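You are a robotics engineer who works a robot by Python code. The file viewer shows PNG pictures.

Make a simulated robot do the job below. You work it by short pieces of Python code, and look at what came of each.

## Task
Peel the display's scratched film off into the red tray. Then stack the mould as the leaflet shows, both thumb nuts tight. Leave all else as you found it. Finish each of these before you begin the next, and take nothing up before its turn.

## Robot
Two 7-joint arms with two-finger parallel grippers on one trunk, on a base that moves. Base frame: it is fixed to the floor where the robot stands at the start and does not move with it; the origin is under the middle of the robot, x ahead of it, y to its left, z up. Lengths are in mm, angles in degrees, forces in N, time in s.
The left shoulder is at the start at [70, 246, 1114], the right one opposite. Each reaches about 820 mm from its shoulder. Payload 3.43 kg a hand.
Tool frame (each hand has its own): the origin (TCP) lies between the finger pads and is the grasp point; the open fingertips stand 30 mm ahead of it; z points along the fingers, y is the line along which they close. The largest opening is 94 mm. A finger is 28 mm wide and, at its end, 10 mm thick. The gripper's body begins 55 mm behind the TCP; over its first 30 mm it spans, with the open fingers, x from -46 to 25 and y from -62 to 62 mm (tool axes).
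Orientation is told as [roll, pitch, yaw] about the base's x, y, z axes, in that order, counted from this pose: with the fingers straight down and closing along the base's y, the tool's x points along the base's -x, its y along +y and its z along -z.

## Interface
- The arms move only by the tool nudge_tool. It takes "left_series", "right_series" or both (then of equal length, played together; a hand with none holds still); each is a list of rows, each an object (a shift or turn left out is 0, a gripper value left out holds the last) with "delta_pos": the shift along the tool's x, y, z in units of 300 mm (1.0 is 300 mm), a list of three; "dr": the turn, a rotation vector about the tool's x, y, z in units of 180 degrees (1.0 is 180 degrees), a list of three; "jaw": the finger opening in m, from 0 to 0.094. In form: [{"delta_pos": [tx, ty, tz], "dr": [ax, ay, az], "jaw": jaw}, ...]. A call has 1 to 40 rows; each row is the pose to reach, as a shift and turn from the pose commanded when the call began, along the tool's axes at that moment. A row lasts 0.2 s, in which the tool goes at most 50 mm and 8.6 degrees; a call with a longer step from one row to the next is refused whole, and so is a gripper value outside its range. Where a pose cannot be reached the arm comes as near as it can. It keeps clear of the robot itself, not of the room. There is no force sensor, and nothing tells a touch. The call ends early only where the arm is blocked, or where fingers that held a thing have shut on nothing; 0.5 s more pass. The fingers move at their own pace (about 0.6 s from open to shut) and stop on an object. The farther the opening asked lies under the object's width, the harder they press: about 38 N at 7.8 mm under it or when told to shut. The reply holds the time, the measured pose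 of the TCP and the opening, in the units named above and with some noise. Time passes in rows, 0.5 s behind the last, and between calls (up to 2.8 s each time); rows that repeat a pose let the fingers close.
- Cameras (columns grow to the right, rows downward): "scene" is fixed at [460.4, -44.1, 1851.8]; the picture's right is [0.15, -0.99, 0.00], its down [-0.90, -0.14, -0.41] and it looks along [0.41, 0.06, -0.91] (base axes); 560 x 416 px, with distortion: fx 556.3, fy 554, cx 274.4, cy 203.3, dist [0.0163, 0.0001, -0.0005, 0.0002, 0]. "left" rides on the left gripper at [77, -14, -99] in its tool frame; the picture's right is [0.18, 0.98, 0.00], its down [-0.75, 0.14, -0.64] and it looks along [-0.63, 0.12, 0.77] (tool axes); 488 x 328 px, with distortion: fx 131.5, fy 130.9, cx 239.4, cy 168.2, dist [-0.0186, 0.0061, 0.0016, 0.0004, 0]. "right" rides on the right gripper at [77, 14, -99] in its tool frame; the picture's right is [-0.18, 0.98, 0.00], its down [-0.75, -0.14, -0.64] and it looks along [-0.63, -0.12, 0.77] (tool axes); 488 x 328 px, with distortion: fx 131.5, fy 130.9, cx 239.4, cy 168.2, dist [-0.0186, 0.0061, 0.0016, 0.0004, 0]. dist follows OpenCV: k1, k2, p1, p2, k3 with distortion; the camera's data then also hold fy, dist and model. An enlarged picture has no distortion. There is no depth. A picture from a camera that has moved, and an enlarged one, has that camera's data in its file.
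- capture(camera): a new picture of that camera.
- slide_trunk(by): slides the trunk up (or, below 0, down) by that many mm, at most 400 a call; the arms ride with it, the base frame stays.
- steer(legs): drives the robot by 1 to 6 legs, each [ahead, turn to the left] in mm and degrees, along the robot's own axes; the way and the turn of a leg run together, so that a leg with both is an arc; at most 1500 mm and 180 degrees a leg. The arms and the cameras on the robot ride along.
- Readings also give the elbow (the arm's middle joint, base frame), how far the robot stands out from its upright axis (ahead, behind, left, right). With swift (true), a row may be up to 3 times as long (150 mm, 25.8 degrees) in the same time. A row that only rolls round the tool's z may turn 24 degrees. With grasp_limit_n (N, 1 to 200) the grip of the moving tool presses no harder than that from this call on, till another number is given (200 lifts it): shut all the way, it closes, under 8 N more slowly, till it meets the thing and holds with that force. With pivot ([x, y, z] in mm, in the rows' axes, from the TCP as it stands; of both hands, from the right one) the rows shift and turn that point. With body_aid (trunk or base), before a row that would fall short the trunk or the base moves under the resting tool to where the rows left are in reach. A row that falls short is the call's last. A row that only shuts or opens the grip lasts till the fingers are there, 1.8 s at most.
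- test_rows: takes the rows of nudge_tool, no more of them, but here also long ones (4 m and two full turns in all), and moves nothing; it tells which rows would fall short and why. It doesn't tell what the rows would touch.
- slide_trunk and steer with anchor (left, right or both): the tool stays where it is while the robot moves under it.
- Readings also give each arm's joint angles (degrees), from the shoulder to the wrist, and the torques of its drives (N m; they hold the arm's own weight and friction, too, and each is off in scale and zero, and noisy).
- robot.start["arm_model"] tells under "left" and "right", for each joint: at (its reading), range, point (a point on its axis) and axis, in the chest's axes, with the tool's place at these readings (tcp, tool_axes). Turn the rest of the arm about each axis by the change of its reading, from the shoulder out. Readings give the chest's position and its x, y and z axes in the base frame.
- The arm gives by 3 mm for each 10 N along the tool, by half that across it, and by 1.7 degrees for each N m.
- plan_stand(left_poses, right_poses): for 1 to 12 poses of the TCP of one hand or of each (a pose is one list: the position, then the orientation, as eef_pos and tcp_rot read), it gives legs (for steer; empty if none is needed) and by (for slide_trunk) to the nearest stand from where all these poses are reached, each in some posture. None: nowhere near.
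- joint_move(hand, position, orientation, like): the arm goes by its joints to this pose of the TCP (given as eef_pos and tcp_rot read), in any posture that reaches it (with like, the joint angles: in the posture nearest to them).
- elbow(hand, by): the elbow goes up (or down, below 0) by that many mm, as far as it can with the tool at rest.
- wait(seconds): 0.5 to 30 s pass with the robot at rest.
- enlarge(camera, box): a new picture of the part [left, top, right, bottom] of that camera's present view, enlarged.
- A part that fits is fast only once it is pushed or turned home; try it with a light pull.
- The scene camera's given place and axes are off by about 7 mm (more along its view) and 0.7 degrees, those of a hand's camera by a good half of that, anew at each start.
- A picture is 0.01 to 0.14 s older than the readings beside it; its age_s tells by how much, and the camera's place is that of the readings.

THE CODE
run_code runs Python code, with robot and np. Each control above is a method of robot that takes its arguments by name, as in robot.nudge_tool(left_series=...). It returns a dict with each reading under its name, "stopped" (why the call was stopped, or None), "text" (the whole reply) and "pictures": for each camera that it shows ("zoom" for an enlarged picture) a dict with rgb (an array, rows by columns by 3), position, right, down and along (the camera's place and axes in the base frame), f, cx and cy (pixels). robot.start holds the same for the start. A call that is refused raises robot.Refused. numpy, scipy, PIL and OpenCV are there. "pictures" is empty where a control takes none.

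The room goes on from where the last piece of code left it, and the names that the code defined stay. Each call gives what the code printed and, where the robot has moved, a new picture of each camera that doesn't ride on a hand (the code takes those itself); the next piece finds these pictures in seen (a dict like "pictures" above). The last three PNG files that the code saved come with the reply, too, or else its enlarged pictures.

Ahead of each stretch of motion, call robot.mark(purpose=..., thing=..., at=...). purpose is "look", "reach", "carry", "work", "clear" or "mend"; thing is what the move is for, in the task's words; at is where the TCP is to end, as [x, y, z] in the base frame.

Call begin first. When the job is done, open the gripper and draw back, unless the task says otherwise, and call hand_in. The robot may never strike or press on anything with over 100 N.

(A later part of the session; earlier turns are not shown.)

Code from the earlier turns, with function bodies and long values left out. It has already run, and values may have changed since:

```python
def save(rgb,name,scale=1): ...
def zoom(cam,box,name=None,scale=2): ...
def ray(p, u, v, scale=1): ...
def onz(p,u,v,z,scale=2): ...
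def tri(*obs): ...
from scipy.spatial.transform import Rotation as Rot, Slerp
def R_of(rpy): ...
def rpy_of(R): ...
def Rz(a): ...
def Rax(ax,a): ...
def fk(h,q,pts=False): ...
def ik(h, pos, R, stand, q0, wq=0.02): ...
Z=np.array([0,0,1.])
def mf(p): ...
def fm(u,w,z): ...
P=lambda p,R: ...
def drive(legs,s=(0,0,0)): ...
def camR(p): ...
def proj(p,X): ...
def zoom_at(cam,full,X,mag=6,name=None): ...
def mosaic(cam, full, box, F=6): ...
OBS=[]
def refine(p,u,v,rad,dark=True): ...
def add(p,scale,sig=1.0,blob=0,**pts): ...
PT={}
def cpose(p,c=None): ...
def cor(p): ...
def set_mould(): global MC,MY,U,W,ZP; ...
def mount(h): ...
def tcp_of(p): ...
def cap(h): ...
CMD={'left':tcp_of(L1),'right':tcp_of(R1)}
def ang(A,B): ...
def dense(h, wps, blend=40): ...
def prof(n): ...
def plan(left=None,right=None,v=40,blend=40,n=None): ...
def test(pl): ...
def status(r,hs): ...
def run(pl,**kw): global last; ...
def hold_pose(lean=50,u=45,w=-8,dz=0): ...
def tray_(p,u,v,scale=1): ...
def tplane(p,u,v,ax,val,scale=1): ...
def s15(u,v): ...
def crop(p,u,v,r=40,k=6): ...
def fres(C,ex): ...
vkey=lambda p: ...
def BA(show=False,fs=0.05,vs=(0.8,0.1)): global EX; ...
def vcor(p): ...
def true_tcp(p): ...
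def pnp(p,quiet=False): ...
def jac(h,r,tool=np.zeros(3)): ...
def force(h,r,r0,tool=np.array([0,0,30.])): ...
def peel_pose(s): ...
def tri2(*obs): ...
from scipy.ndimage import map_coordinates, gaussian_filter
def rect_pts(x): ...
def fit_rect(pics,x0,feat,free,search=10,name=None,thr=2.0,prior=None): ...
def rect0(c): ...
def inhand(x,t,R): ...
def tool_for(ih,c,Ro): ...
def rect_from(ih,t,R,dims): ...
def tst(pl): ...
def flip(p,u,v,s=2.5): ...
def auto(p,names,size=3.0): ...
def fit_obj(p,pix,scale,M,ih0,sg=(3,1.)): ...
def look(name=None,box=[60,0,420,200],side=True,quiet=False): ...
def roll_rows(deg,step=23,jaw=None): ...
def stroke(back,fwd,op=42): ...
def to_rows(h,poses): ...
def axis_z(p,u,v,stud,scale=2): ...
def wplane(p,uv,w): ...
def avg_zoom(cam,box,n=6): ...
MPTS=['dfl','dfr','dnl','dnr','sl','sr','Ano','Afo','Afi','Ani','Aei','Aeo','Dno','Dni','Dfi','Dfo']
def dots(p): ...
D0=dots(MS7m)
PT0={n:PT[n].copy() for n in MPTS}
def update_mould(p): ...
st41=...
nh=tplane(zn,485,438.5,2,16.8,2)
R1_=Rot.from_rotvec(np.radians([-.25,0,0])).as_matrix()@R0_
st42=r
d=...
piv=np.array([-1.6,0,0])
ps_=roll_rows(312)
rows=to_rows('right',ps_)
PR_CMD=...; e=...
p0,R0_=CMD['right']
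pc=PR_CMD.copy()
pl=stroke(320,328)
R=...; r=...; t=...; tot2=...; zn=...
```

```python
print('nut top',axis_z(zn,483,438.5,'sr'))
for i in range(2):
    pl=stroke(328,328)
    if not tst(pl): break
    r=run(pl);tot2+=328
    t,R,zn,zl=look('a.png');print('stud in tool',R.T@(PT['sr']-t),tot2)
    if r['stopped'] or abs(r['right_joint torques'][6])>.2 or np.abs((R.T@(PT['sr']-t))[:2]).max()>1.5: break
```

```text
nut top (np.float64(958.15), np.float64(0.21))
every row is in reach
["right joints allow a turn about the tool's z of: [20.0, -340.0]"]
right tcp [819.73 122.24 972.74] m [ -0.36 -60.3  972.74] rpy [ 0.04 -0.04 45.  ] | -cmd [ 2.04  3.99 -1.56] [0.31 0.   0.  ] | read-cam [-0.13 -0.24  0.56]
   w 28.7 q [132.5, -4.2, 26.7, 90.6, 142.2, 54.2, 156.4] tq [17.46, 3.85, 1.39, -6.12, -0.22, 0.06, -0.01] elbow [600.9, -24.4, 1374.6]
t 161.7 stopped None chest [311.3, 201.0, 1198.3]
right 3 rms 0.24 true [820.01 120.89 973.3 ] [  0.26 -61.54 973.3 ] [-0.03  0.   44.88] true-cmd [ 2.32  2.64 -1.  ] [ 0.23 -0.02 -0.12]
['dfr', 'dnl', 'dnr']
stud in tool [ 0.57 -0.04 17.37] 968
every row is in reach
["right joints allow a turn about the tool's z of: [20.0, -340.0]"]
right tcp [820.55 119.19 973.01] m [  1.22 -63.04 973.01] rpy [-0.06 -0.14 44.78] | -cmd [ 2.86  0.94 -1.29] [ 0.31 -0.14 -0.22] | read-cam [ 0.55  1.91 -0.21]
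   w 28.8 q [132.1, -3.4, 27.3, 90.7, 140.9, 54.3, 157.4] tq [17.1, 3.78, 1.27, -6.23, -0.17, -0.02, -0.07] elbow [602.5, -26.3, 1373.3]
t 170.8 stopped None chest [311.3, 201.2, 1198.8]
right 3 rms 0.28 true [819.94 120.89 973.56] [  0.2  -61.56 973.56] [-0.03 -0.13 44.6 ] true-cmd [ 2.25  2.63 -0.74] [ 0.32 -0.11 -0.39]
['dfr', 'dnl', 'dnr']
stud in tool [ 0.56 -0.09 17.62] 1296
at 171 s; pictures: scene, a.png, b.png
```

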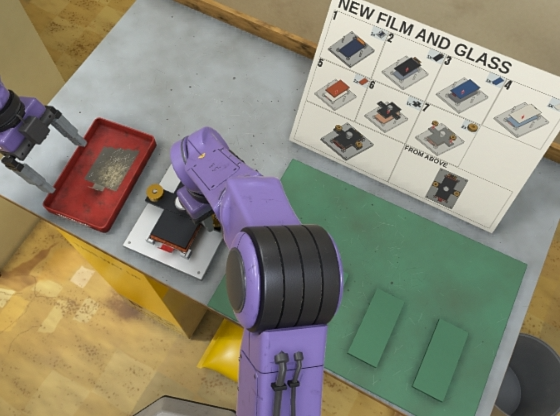

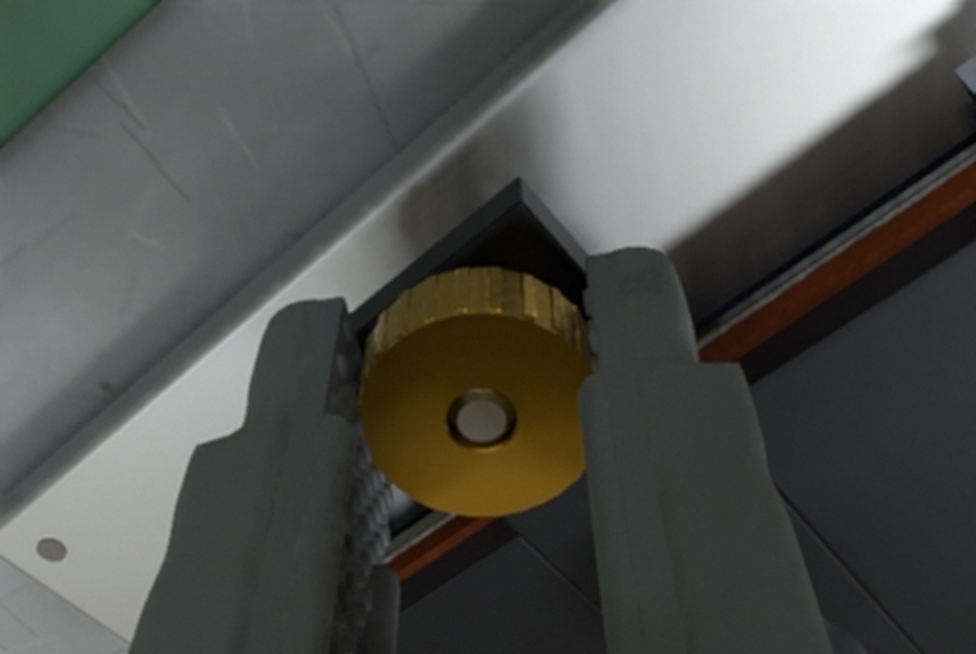

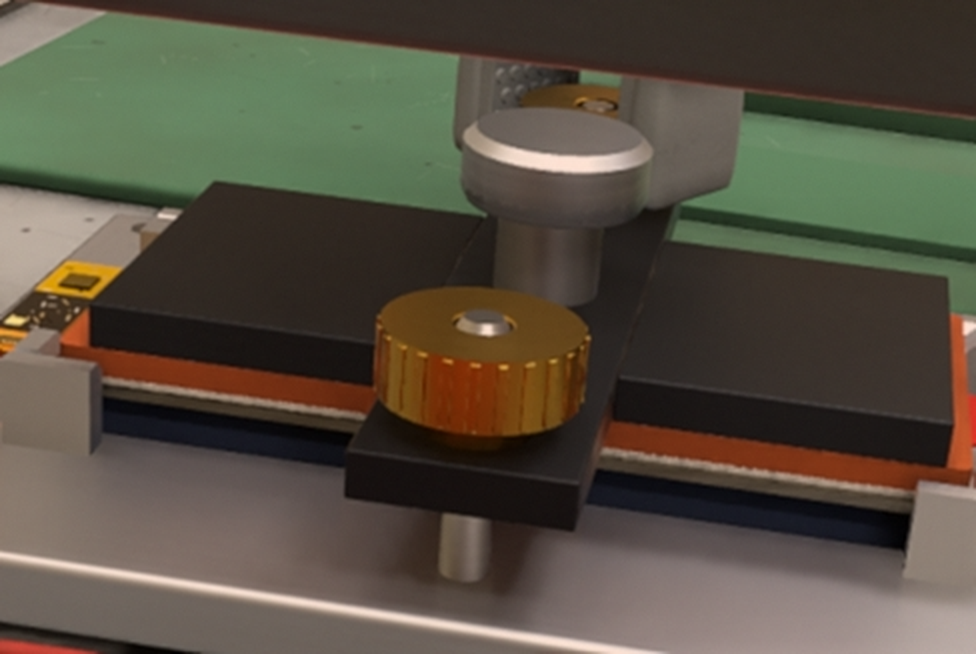

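```python
print('nut top',axis_z(zn,482,420,'sr'))
def mould_yaw(t,R): return np.degrees(Rot.from_matrix(tcp_of(zn)[1]@R.T).as_rotvec())[2]
def scene_dots():
    S=cap('scene');o={}
    for n in('dnl','dnr'):
        z=zoom_at('scene',S,PT[n],6);z['cam']='scene';k=len(OBS);auto(z,[n])
        if len(OBS)>k: o[n]=(onz(vcor(z),*OBS[-1][2:4],ZP,1)-D0[n])[:2];del OBS[k:]
    print('mould dots moved',o);return o
scene_dots()
pl=stroke(328,50)
if tst(pl):
    r=run(pl);s2=50;o=scene_dots()
    while abs(r['right_joint torques'][6])<.15 and s2<150 and not r['stopped'] and o and max(np.abs(v).max() for v in o.values())<2.5:
        r=run({'right':roll_rows(25)});s2+=25;o=scene_dots()
    print('turned',s2)
    t,R,zn,zl=look('a.png');print('stud in tool',R.T@(PT['sr']-t))
```

```text
nut top (np.float64(956.06), np.float64(0.16))
mould dots moved {'dnl': array([-0.31, -0.85]), 'dnr': array([ 0.23, -0.78])}
every row is in reach
["right joints allow a turn about the tool's z of: [300.0, -60.0]"]
right tcp [820.21 119.59 974.13] m [  0.78 -62.74 974.13] rpy [ -0.06   0.13 -37.17] | -cmd [ 2.51  1.34 -0.17] [ 0.29  0.14 -0.17] | read-cam [ 1.59  0.61 -0.33]
   w 28.8 q [116.8, 15.5, 50.3, 90.3, 99.7, 72.2, -107.4] tq [16.83, 1.27, 6.85, -3.42, 0.03, -0.08, 0.05] elbow [630.5, -114.8, 1311.4]
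t 176.5 stopped None chest [310.0, 200.8, 1200.3]
mould dots moved {'dnl': array([-0.45, -1.23]), 'dnr': array([ 0.3 , -1.23])}
["right joints allow a turn about the tool's z of: [280.0, -90.0]"]
right tcp [819.44 120.1  974.12] m [ -0.09 -62.45 974.12] rpy [ -0.18  -0.21 -62.1 ] | -cmd [ 1.74  1.85 -0.18] [-0.02  0.06 -0.1 ] | read-cam [ 1.96  0.   -0.42]
   w 28.8 q [118.5, 14.4, 48.5, 90.7, 102.0, 70.9, -82.6] tq [17.1, 1.12, 7.98, -2.4, 0.54, 0.2, -0.02] elbow [626.9, -107.3, 1318.9]
t 179.7 stopped None chest [310.6, 200.2, 1197.7]
mould dots moved {'dnl': array([-0.45, -1.23]), 'dnr': array([ 0.31, -1.23])}
["right joints allow a turn about the tool's z of: [250.0, -110.0]"]
right tcp [818.88 119.76 973.37] m [ -0.55 -62.92 973.37] rpy [ -0.19  -0.16 -87.02] | -cmd [ 1.18  1.51 -0.93] [ 0.08  0.18 -0.02] | read-cam [ 2.12 -1.36  1.43]
   w 28.8 q [118.9, 13.9, 47.9, 90.5, 103.1, 70.4, -58.0] tq [17.94, 1.56, 8.1, -3.83, 0.24, -0.53, -0.02] elbow [624.4, -106.6, 1319.0]
t 182.7 stopped None chest [310.1, 200.1, 1197.7]
mould dots moved {'dnl': array([-0.46, -1.22]), 'dnr': array([ 0.29, -1.22])}
["right joints allow a turn about the tool's z of: [230.0, -140.0]"]
right tcp [820.08 119.04 972.15] m [  0.8  -63.31 972.15] rpy [  -0.13   -0.31 -112.33] | -cmd [ 2.38  0.79 -2.15] [ 0.02  0.24 -0.33] | read-cam [ 0.62 -0.54  2.55]
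   w 28.8 q [119.8, 12.8, 46.3, 90.5, 105.3, 68.9, -33.1] tq [17.2, 1.3, 7.56, -4.7, 0.12, -0.62, 0.03] elbow [627.8, -100.0, 1322.7]
t 185.8 stopped None chest [310.6, 199.6, 1200.4]
mould dots moved {'dnl': array([-0.45, -1.21]), 'dnr': array([ 0.3 , -1.22])}
["right joints allow a turn about the tool's z of: [200.0, -160.0]"]
right tcp [818.94 119.07 973.34] m [ -0.31 -63.57 973.34] rpy [  -0.01   -0.33 -137.26] | -cmd [ 1.25  0.82 -0.96] [ 0.03  0.24 -0.26] | read-cam [ 0.26 -0.57  1.16]
   w 28.8 q [120.4, 12.2, 45.4, 90.4, 106.8, 68.1, -8.5] tq [18.71, 2.89, 7.05, -5.04, -0.11, -0.5, 0.03] elbow [627.0, -97.9, 1327.6]
t 188.8 stopped None chest [310.3, 199.9, 1200.4]
mould dots moved {'dnl': array([-0.45, -1.21]), 'dnr': array([ 0.31, -1.21])}
turned 150
right 2 rms 0.17 true [819.23 120.33 973.52] [ -0.35 -62.28 973.52] [  -0.01   -0.32 -137.52] true-cmd [ 1.53  2.08 -0.78] [ 0.04  0.24 -0.52]
['dfr', 'dnl']
stud in tool [ 0.49  0.19 17.58]
at 193 s; pictures: scene, a.png, b.png
```

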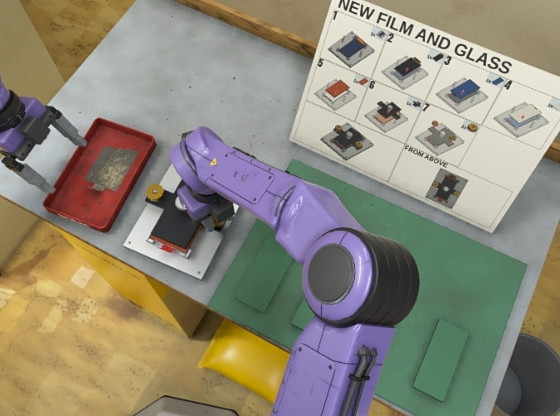

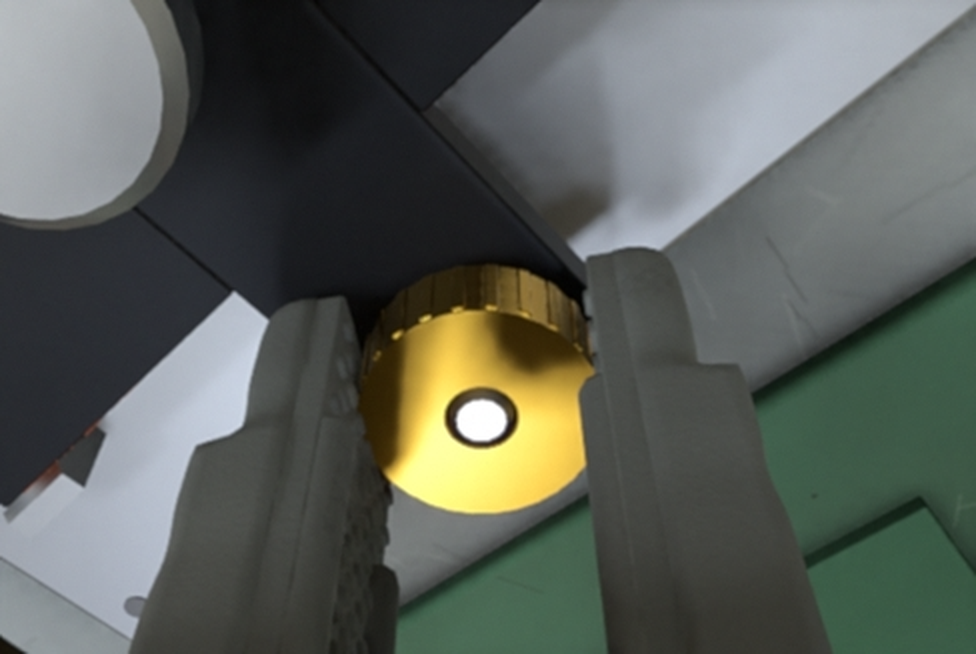

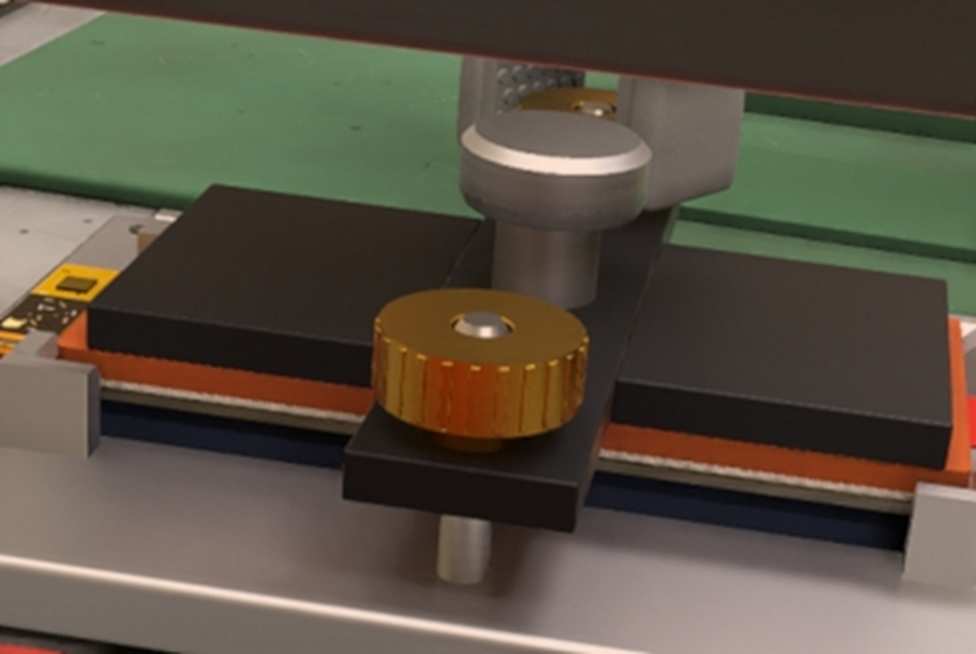

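```python
def moved(o): return max([np.abs(v).max() for v in o.values()] or [0])
r=run({'right':roll_rows(50)});s2+=50;o=scene_dots()
while abs(r['right_joint torques'][6])<.15 and s2<=300 and not r['stopped'] and moved(o)<2.5:
    r=run({'right':roll_rows(23)});s2+=23;o=scene_dots()
print('turned',s2)
t,R,zn,zl=look('a.png');print('stud in tool',R.T@(PT['sr']-t))
```

```text
["right joints allow a turn about the tool's z of: [150.0, -210.0]"]
right tcp [818.92 119.61 972.89] m [ -0.47 -63.06 972.89] rpy [  0.01  -0.22 172.83] | -cmd [ 1.22  1.36 -1.41] [ 0.27  0.22 -0.17] | read-cam [ 0.08 -0.61  1.51]
   w 28.8 q [123.0, 9.8, 41.9, 90.6, 112.7, 65.0, 40.2] tq [18.51, 2.04, 5.74, -5.89, -0.17, -0.46, -0.01] elbow [622.8, -88.3, 1339.4]
t 194.5 stopped None chest [309.0, 201.8, 1198.7]
mould dots moved {'dnl': array([-0.44, -1.21]), 'dnr': array([ 0.31, -1.21])}
["right joints allow a turn about the tool's z of: [130.0, -230.0]"]
right tcp [819.11 119.41 972.38] m [ -0.23 -63.2  972.38] rpy [  0.17  -0.17 150.01] | -cmd [ 1.42  1.16 -1.91] [0.19 0.23 0.01] | read-cam [1.39 0.39 1.12]
   w 28.8 q [124.8, 7.6, 39.2, 90.5, 117.3, 62.9, 61.8] tq [18.35, 2.3, 5.34, -6.64, -0.29, -0.43, 0.01] elbow [623.3, -77.2, 1344.0]
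t 195.4 stopped None chest [309.0, 201.4, 1198.2]
mould dots moved {'dnl': array([-0.44, -1.21]), 'dnr': array([ 0.31, -1.21])}
["right joints allow a turn about the tool's z of: [110.0, -260.0]"]
right tcp [819.08 119.09 972.77] m [ -0.18 -63.52 972.77] rpy [  0.01  -0.35 127.28] | -cmd [ 1.38  0.83 -1.53] [0.52 0.22 0.28] | read-cam [1.92 0.51 0.63]
   w 28.8 q [125.8, 6.5, 37.6, 90.5, 120.3, 61.6, 83.4] tq [17.96, 3.16, 4.73, -6.39, -0.28, -0.33, 0.08] elbow [620.6, -71.2, 1349.2]
t 196.0 stopped None chest [309.3, 201.9, 1198.2]
mould dots moved {'dnl': array([-0.44, -1.21]), 'dnr': array([ 0.31, -1.21])}
["right joints allow a turn about the tool's z of: [80.0, -280.0]"]
right tcp [819.21 119.69 972.29] m [ -0.2  -62.9  972.29] rpy [  0.18   0.05 104.4 ] | -cmd [ 1.52  1.44 -2.01] [0.16 0.17 0.4 ] | read-cam [1.29 0.21 1.91]
   w 28.3 q [127.6, 3.9, 34.8, 90.4, 125.2, 59.8, 104.5] tq [18.6, 3.03, 5.73, -6.66, 0.3, -0.34, 0.29] elbow [613.8, -59.3, 1360.5]
t 196.8 stopped None chest [311.0, 201.2, 1199.6]
mould dots moved {'dnl': array([-0.44, -1.21]), 'dnr': array([ 0.32, -1.21])}
turned 269
right 3 rms 0.33 true [819.95 120.   973.33] [  0.43 -62.41 973.33] [  0.28  -0.02 104.15] true-cmd [ 2.25  1.75 -0.97] [0.2  0.28 0.15]
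['dfl', 'dfr', 'dnr']
stud in tool [-0.51  0.1  17.4 ]
at 197 s; pictures: scene, a.png, b.png
```

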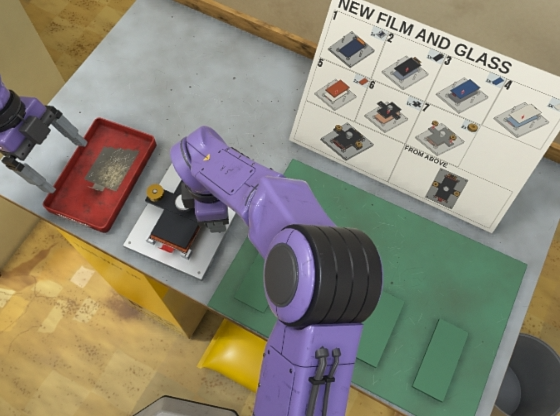

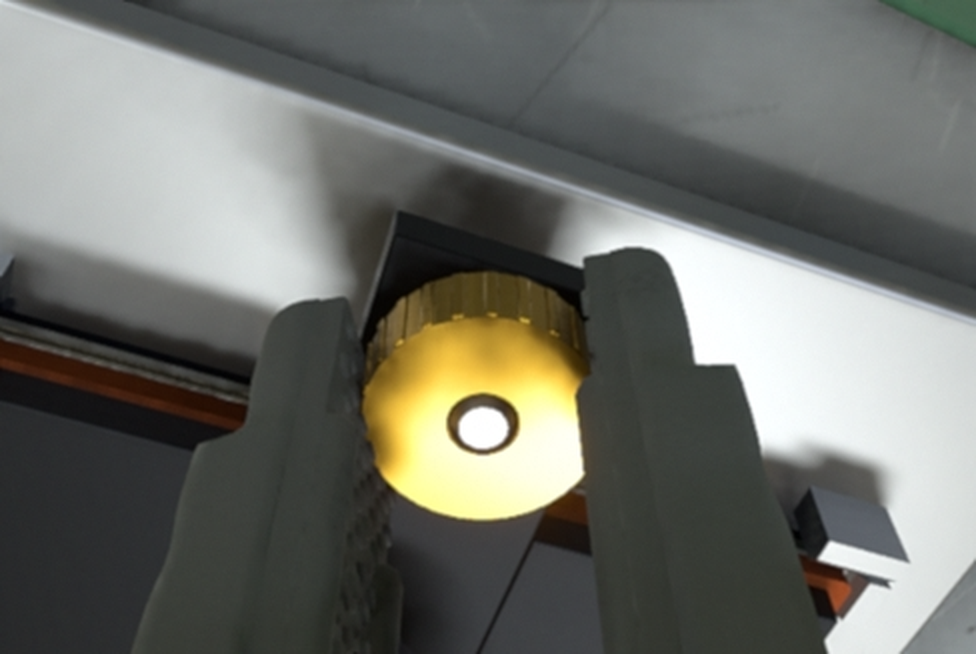

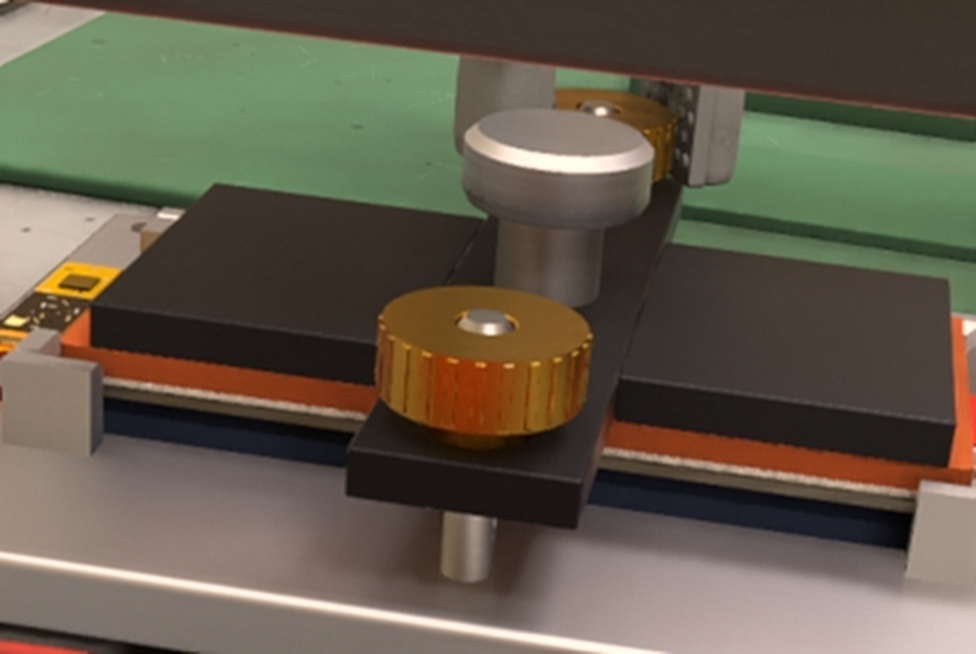

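```python
def knurl(p,stud,zt,show=None):
    # phase of the knurls in the world frame, from the side that faces the camera
    q=vcor(p);c=np.r_[PT[stud][:2],zt];v=q['position']-c;a0=np.degrees(np.arctan2(v[1],v[0]))
    a=a0+np.arange(-50,50,.25);g=p['rgb'].astype(float).mean(2);zz=np.arange(1,-12,-.07)
    P=c+np.stack([15.3*np.cos(np.radians(a))[None]+0*zz[:,None],15.3*np.sin(np.radians(a))[None]+0*zz[:,None],zz[:,None]+0*a[None]],-1);uv=proj(q,P)
    return a0,map_coordinates(g,[uv[...,1],uv[...,0]],order=1)
def nutzoom():
    z=avg_zoom('right',[226,134,256,168],2);return np.clip((z['avg']/255)**.7*280,0,255)[:,80:410]
def sidezoom():
    z=avg_zoom('left',[224,182,244,196],2);return np.clip((z['avg']/255)**.7*300,0,255)[::-1,::-1][:,80:410]
A=[nutzoom()];B=[sidezoom()]
r=run({'right':roll_rows(10)});s2+=10;o=scene_dots()
A.append(nutzoom());B.append(sidezoom());save(np.vstack([np.hstack(A),np.hstack(B)]),'a.png',2)
```

```text
["right joints allow a turn about the tool's z of: [70.0, -290.0]"]
right tcp [818.81 119.1  972.74] m [ -0.44 -63.58 972.74] rpy [-0.07  0.13 94.7 ] | -cmd [ 1.11  0.85 -1.56] [ 0.13 -0.07  0.7 ] | read-cam [1.49 0.9  1.46]
   w 28.3 q [128.3, 3.1, 34.0, 90.7, 126.8, 58.8, 114.0] tq [17.37, 2.96, 5.53, -6.49, 0.51, -0.06, 0.37] elbow [611.3, -58.4, 1361.1]
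t 197.4 stopped None chest [310.8, 200.8, 1199.7]
mould dots moved {'dnl': array([-0.43, -1.21]), 'dnr': array([ 0.32, -1.2 ])}
at 197 s; pictures: scene, a.png
```

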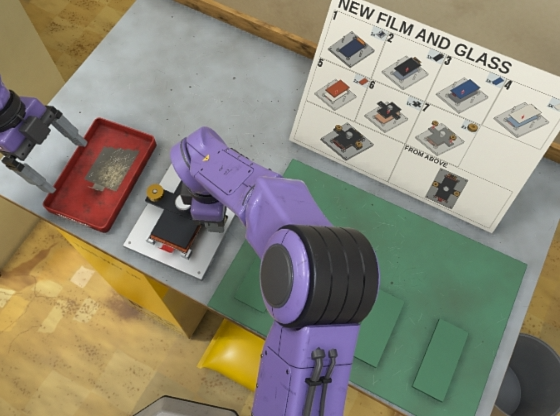

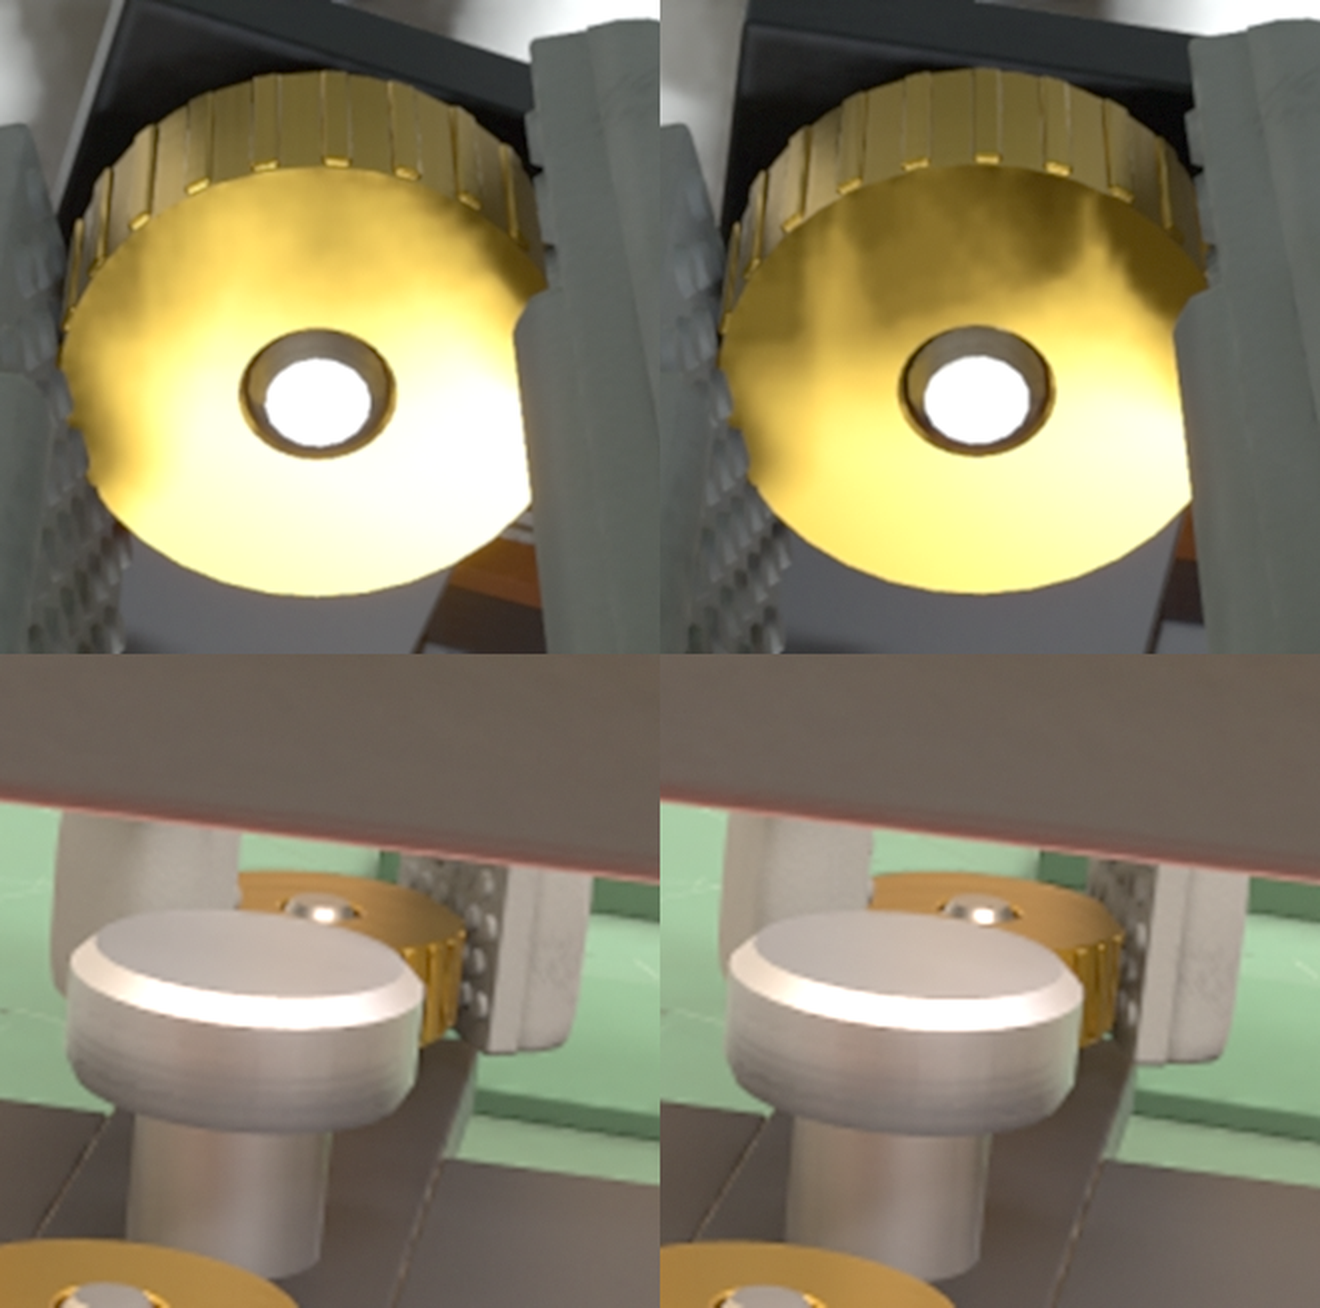

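```python
r=run({'right':roll_rows(20)});s2+=20;o=scene_dots()
A=[A[-1],nutzoom()];B=[B[-1],sidezoom()];save(np.vstack([np.hstack(A),np.hstack(B)]),'a.png',2)
```

```text
["right joints allow a turn about the tool's z of: [50.0, -310.0]"]
right tcp [820.01 119.51 973.54] m [  0.61 -62.87 973.54] rpy [ 0.06  0.18 74.39] | -cmd [ 2.31  1.26 -0.76] [0.09 0.11 0.38] | read-cam [0.59 1.19 0.76]
   w 29.1 q [129.4, 1.3, 32.1, 90.5, 130.7, 57.6, 132.5] tq [17.12, 2.81, 3.14, -5.85, 0.07, 0.01, 0.17] elbow [607.3, -47.1, 1364.4]
t 198.2 stopped None chest [310.9, 201.4, 1199.6]
mould dots moved {'dnl': array([-0.43, -1.21]), 'dnr': array([ 0.32, -1.19])}
at 198 s; pictures: scene, a.png
```

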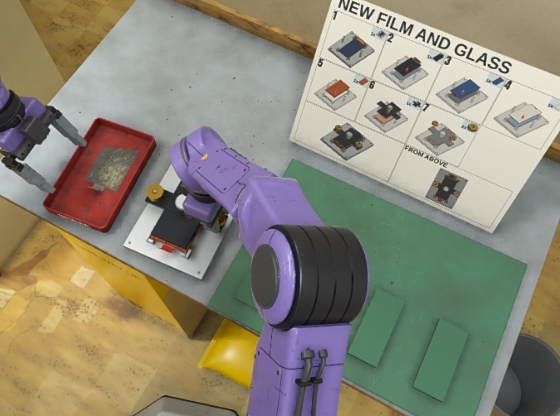

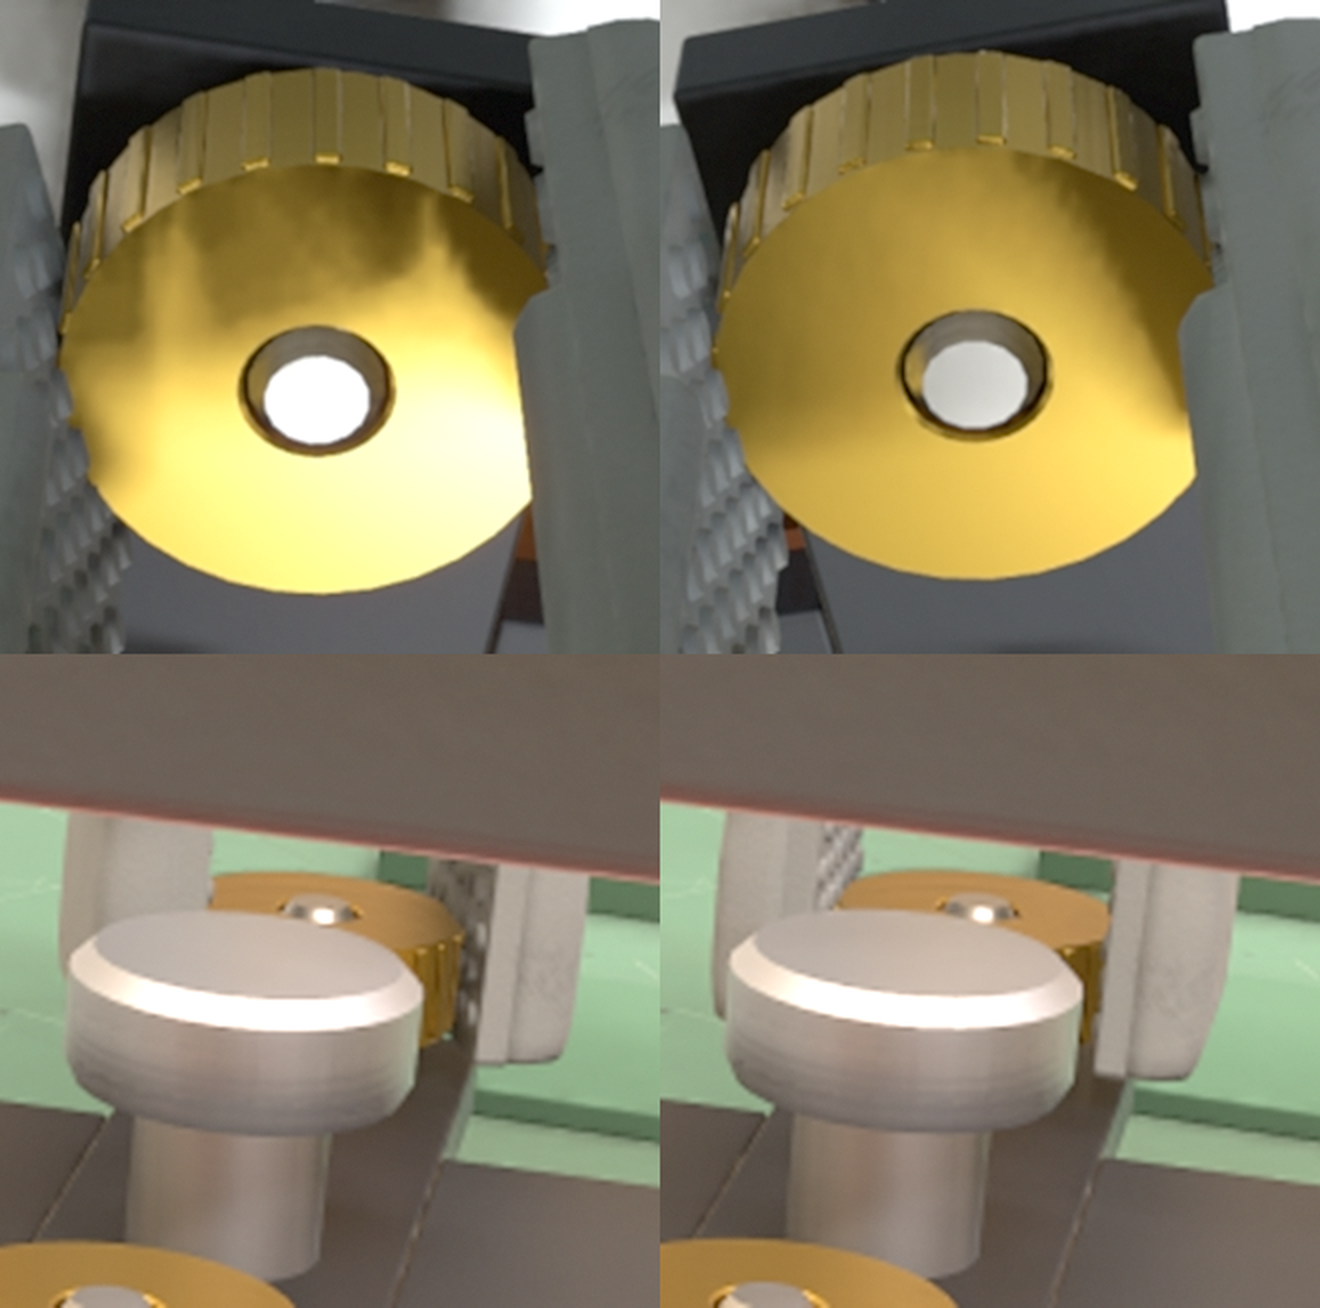

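```python
r=run({'right':roll_rows(22)});s2+=22;o=scene_dots()
A=[A[-1],nutzoom()];B=[B[-1],sidezoom()];save(np.vstack([np.hstack(A),np.hstack(B)]),'a.png',2)
```

```text
["right joints allow a turn about the tool's z of: [30.0, -330.0]"]
right tcp [819.83 120.79 973.96] m [  0.11 -61.67 973.96] rpy [ 0.06  0.02 52.55] | -cmd [ 2.14  2.54 -0.34] [0.27 0.06 0.55] | read-cam [ 0.97 -0.29  0.54]
   w 28.7 q [131.2, -1.8, 28.9, 90.5, 137.5, 55.6, 151.2] tq [17.07, 4.76, 2.23, -5.07, 0.12, 0.48, 0.01] elbow [605.9, -35.5, 1370.6]
t 199.4 stopped None chest [311.0, 201.5, 1200.0]
mould dots moved {'dnl': array([-0.44, -1.22]), 'dnr': array([ 0.33, -1.19])}
at 199 s; pictures: scene, a.png
```

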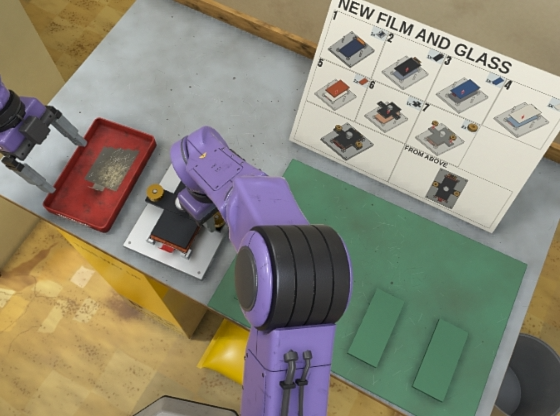

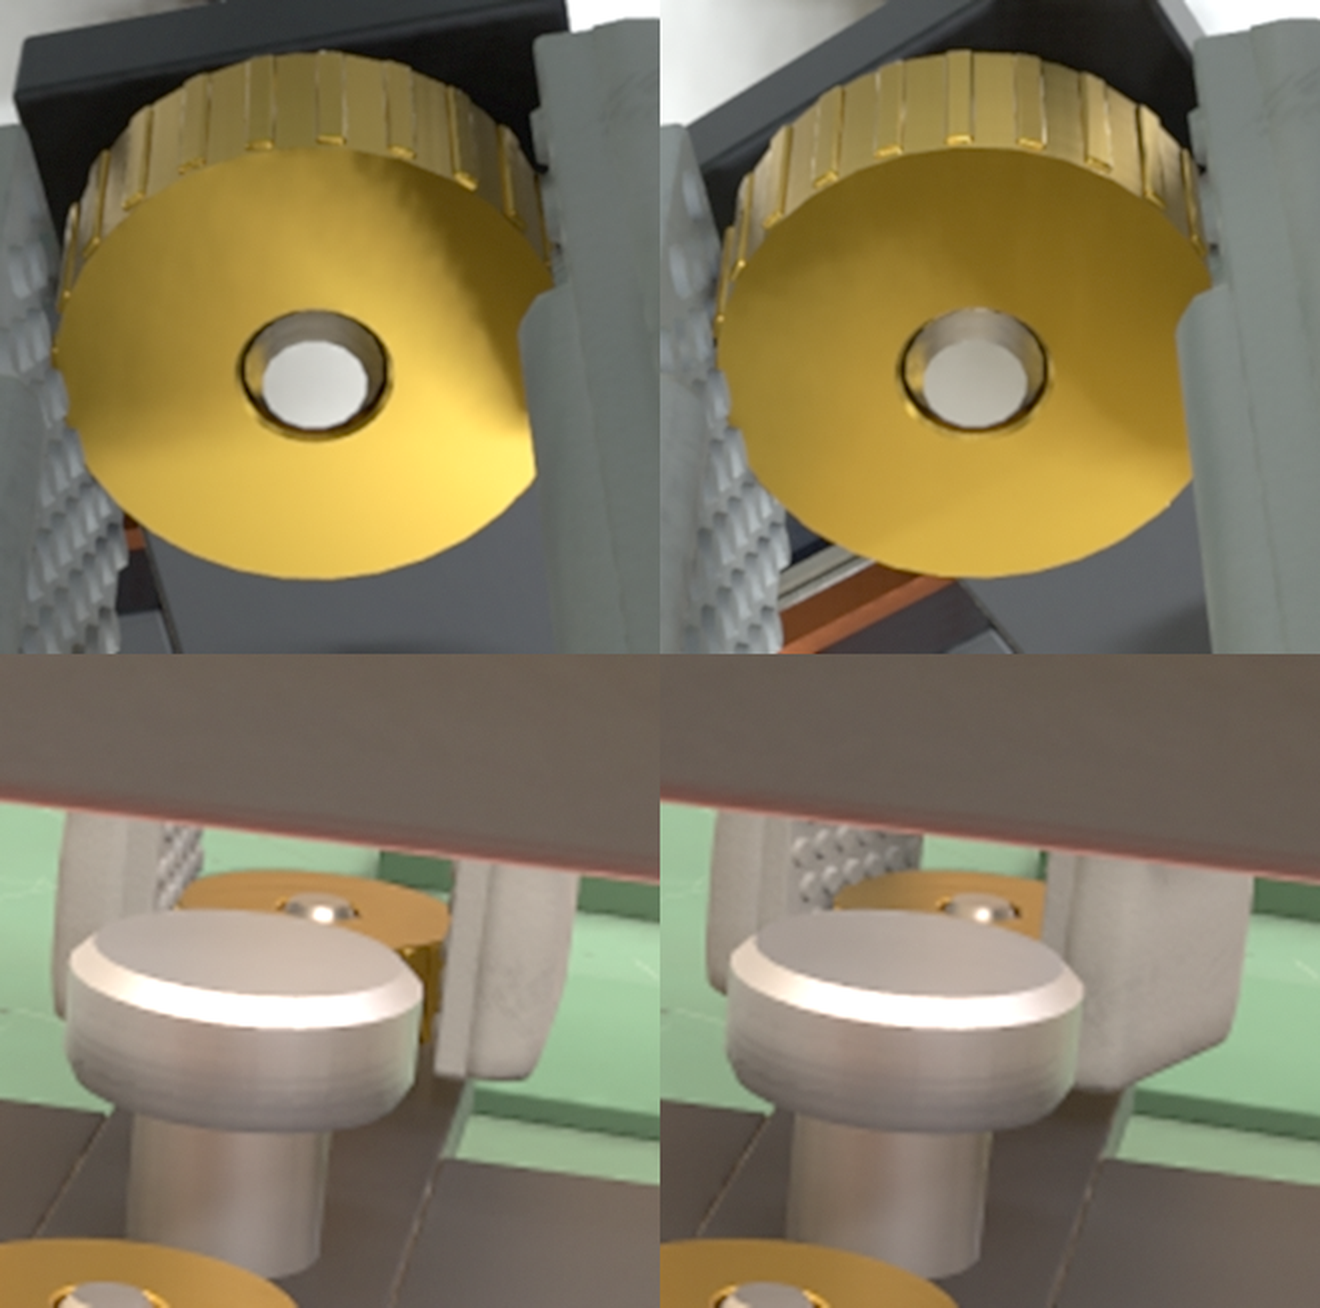

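```python
def update2(o):
    A_=np.array([D0[n][:2] for n in o]);B_=A_+np.array(list(o.values()));a=A_-A_.mean(0);b=B_-B_.mean(0)
    th=np.degrees(np.arctan2((a[:,0]*b[:,1]-a[:,1]*b[:,0]).sum(),(a*b).sum()))
    for n in MPTS: PT[n]=Rz(th)@(PT0[n]-np.r_[A_.mean(0),0])+np.r_[B_.mean(0),0]
    set_mould();print(th,PT['sl']-PT0['sl'])
update2(o)
t,R,zn,zl=look(side=False);print('right stud in tool',R.T@(PT['sr']-t));NZ_R=A[-1]
p0,R0_=CMD['right']
robot.mark(purpose='clear',thing='the second thumb nut',at=p0.tolist())
r=run({'right':[(p0,R0_,44)]})
pn=np.r_[PT['sl'][:2],973.8]-[1.9,.5,0];Rn=Rz(100)@R0_
pl=plan(right=[(np.r_[p0[:2],1010],Rz(18)@R0_),(np.r_[pn[:2],1010],Rz(82)@R0_),(pn,Rn)],blend=26,v=38)
print([mf(p).round(0).tolist() for p,_,_ in pl['right']])
if tst(pl):
    robot.mark(purpose='reach',thing='the first thumb nut',at=np.r_[PT['sl'][:2],973.8].tolist())
    r=run(pl)
    t,R,zn,zl=look('a.png');print('stud in tool',R.T@(PT['sl']-t))
```

```text
mould [835.49 179.42 915.29] -14.55268492172567 189.83905153707326 139.87368366153657
0.303651543174712 [-0.24 -0.64 -0.  ]
right 3 rms 0.23 true [820.21 119.86 973.95] [  0.17 -61.49 973.95] [ 0.05  0.03 52.54] true-cmd [ 2.51  1.61 -0.35] [0.26 0.06 0.54]
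['dfr', 'dnl', 'dnr']
right stud in tool [ 0.57 -0.09 18.02]
["right joints allow a turn about the tool's z of: [30.0, -330.0]"]
right tcp [819.27 118.1  974.72] m [ -0.29 -63.43 974.72] rpy [ 0.03 -0.02 51.94] | -cmd [ 1.58 -0.15  0.42] [ 0.28  0.01 -0.06] | read-cam [1.43 1.3  1.08]
   w 43.7 q [131.4, -1.8, 28.8, 90.7, 137.6, 55.5, 151.6] tq [15.68, 2.88, 2.85, -4.86, 0.06, 0.05, -0.07] elbow [605.5, -35.7, 1375.3]
t 200.1 stopped None chest [310.8, 201.5, 1200.0]
[[-2.0, -64.0, 977.0], [-2.0, -64.0, 985.0], [-2.0, -64.0, 998.0], [-2.0, -60.0, 1010.0], [-2.0, -46.0, 1010.0], [-2.0, -31.0, 1010.0], [-2.0, -16.0, 1010.0], [-2.0, -1.0, 1010.0], [-2.0, 13.0, 1010.0], [-2.0, 28.0, 1010.0], [-2.0, 43.0, 1010.0], [-2.0, 57.0, 1010.0], [-2.0, 61.0, 998.0], [-2.0, 61.0, 985.0], [-2.0, 61.0, 977.0], [-2.0, 61.0, 974.0]]
every row is in reach
["right joints allow a turn about the tool's z of: [120.0, -230.0]"]
right tcp [852.17 239.71 974.68] m [  0.99  62.55 974.68] rpy [ -0.15   0.27 151.93] | -cmd [3.   0.89 0.88] [-0.03 -0.06 -0.07] | read-cam [1.43 0.29 0.82]
   w 43.7 q [114.5, -11.2, 44.4, 63.5, 118.6, 74.4, 56.8] tq [17.51, 4.46, 4.64, -4.54, -0.04, -0.07, -0.16] elbow [634.4, 20.1, 1297.3]
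t 203.6 stopped None chest [309.7, 200.5, 1198.6]
right 3 rms 0.16 true [852.28 239.39 975.37] [  1.18  62.27 975.37] [ -0.15   0.23 151.85] true-cmd [3.11 0.57 1.57] [-0.02 -0.03 -0.15]
['dfl', 'dnl', 'dnr']
stud in tool [-1.12  0.68 19.36]
at 204 s; pictures: scene, a.png, b.png
```

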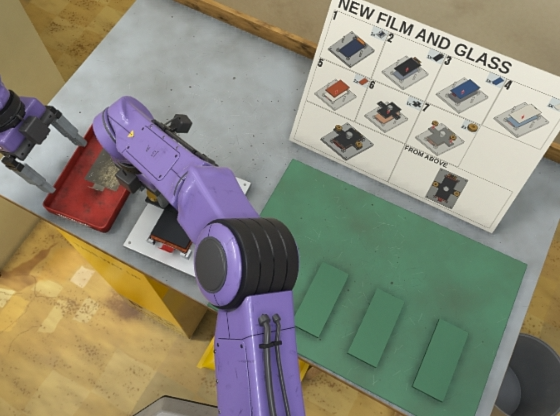

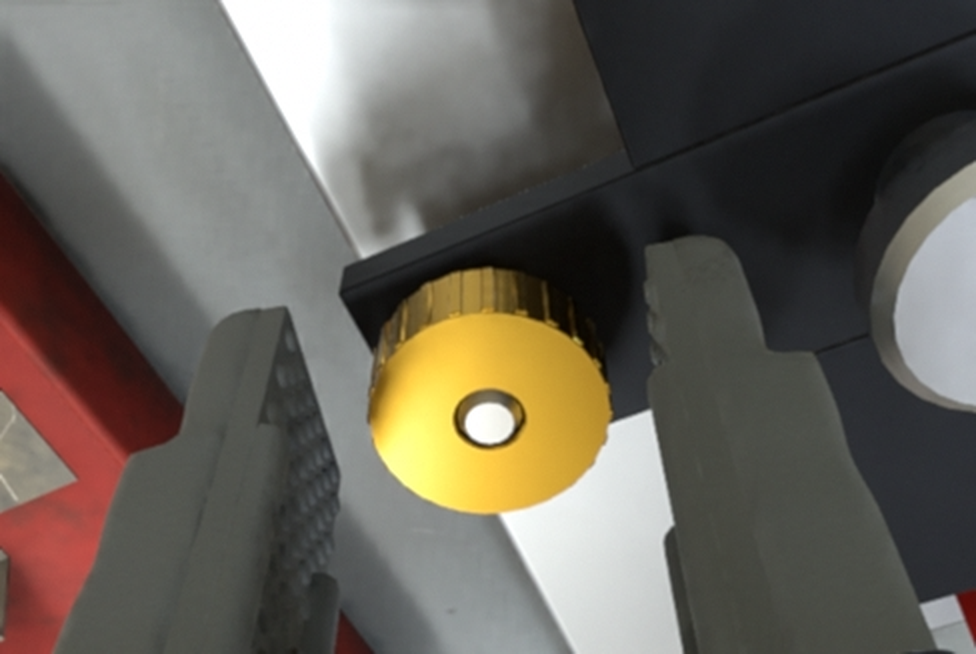

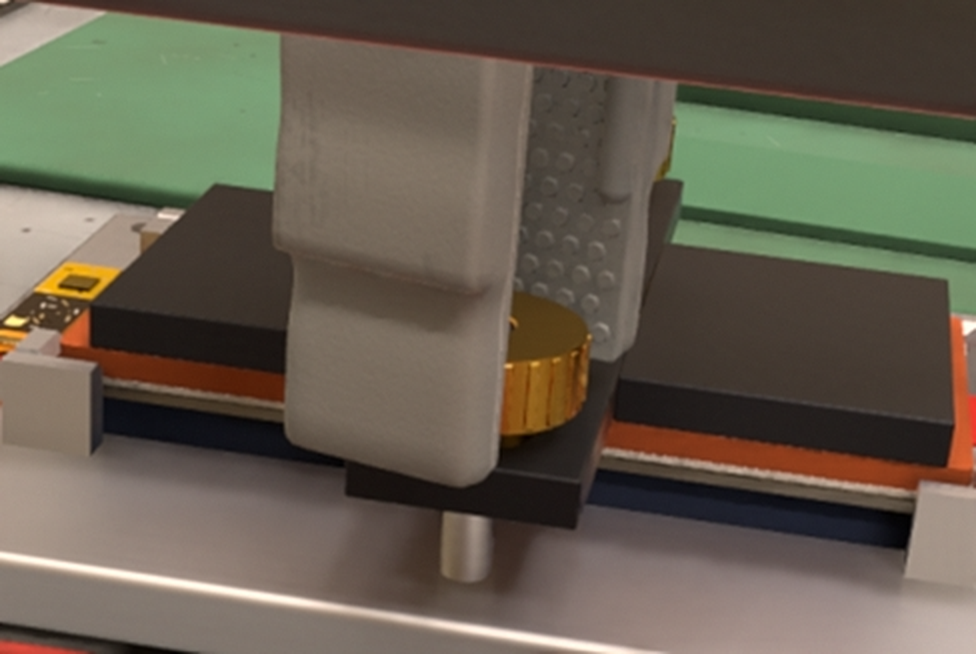

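```python
def sidezoomL():
    z=avg_zoom('left',[230,166,252,182],2);return np.clip((z['avg']/255)**.7*300,0,255)[::-1,::-1][:,80:410]
A=[nutzoom()];B=[sidezoomL()]
p0,R0_=CMD['right'];p1=p0+(PT['sl']-t)*[.9,.9,0]-Z*1.5
robot.mark(purpose='work',thing='the first thumb nut',at=np.r_[PT['sl'][:2],973.8].tolist())
r=run({'right':[(p1,R0_,None),(p1,R0_,0),(p1,R0_@Rz(10),None),(p1,R0_@Rz(22),None)]});s1=22;o=scene_dots()
A.append(nutzoom());B.append(sidezoomL());save(np.vstack([np.hstack(A),np.hstack(B)]),'a.png',2)
```

```text
["right joints allow a turn about the tool's z of: [100.0, -250.0]"]
right tcp [849.84 239.11 972.59] m [ -1.12  61.38 972.59] rpy [ -0.38   0.08 130.11] | -cmd [1.76 0.35 0.29] [ 0.14 -0.1   0.11] | read-cam [1.56 1.59 1.11]
   w 28.4 q [115.4, -11.6, 43.2, 64.4, 120.8, 72.9, 78.7] tq [16.65, 4.73, 3.1, -4.62, 0.07, 0.27, 0.02] elbow [636.5, 19.4, 1300.6]
t 205.0 stopped None chest [309.8, 201.0, 1198.6]
skip dnr 4.01
mould dots moved {'dnl': array([-0.39, -1.27])}
at 205 s; pictures: scene, a.png
```

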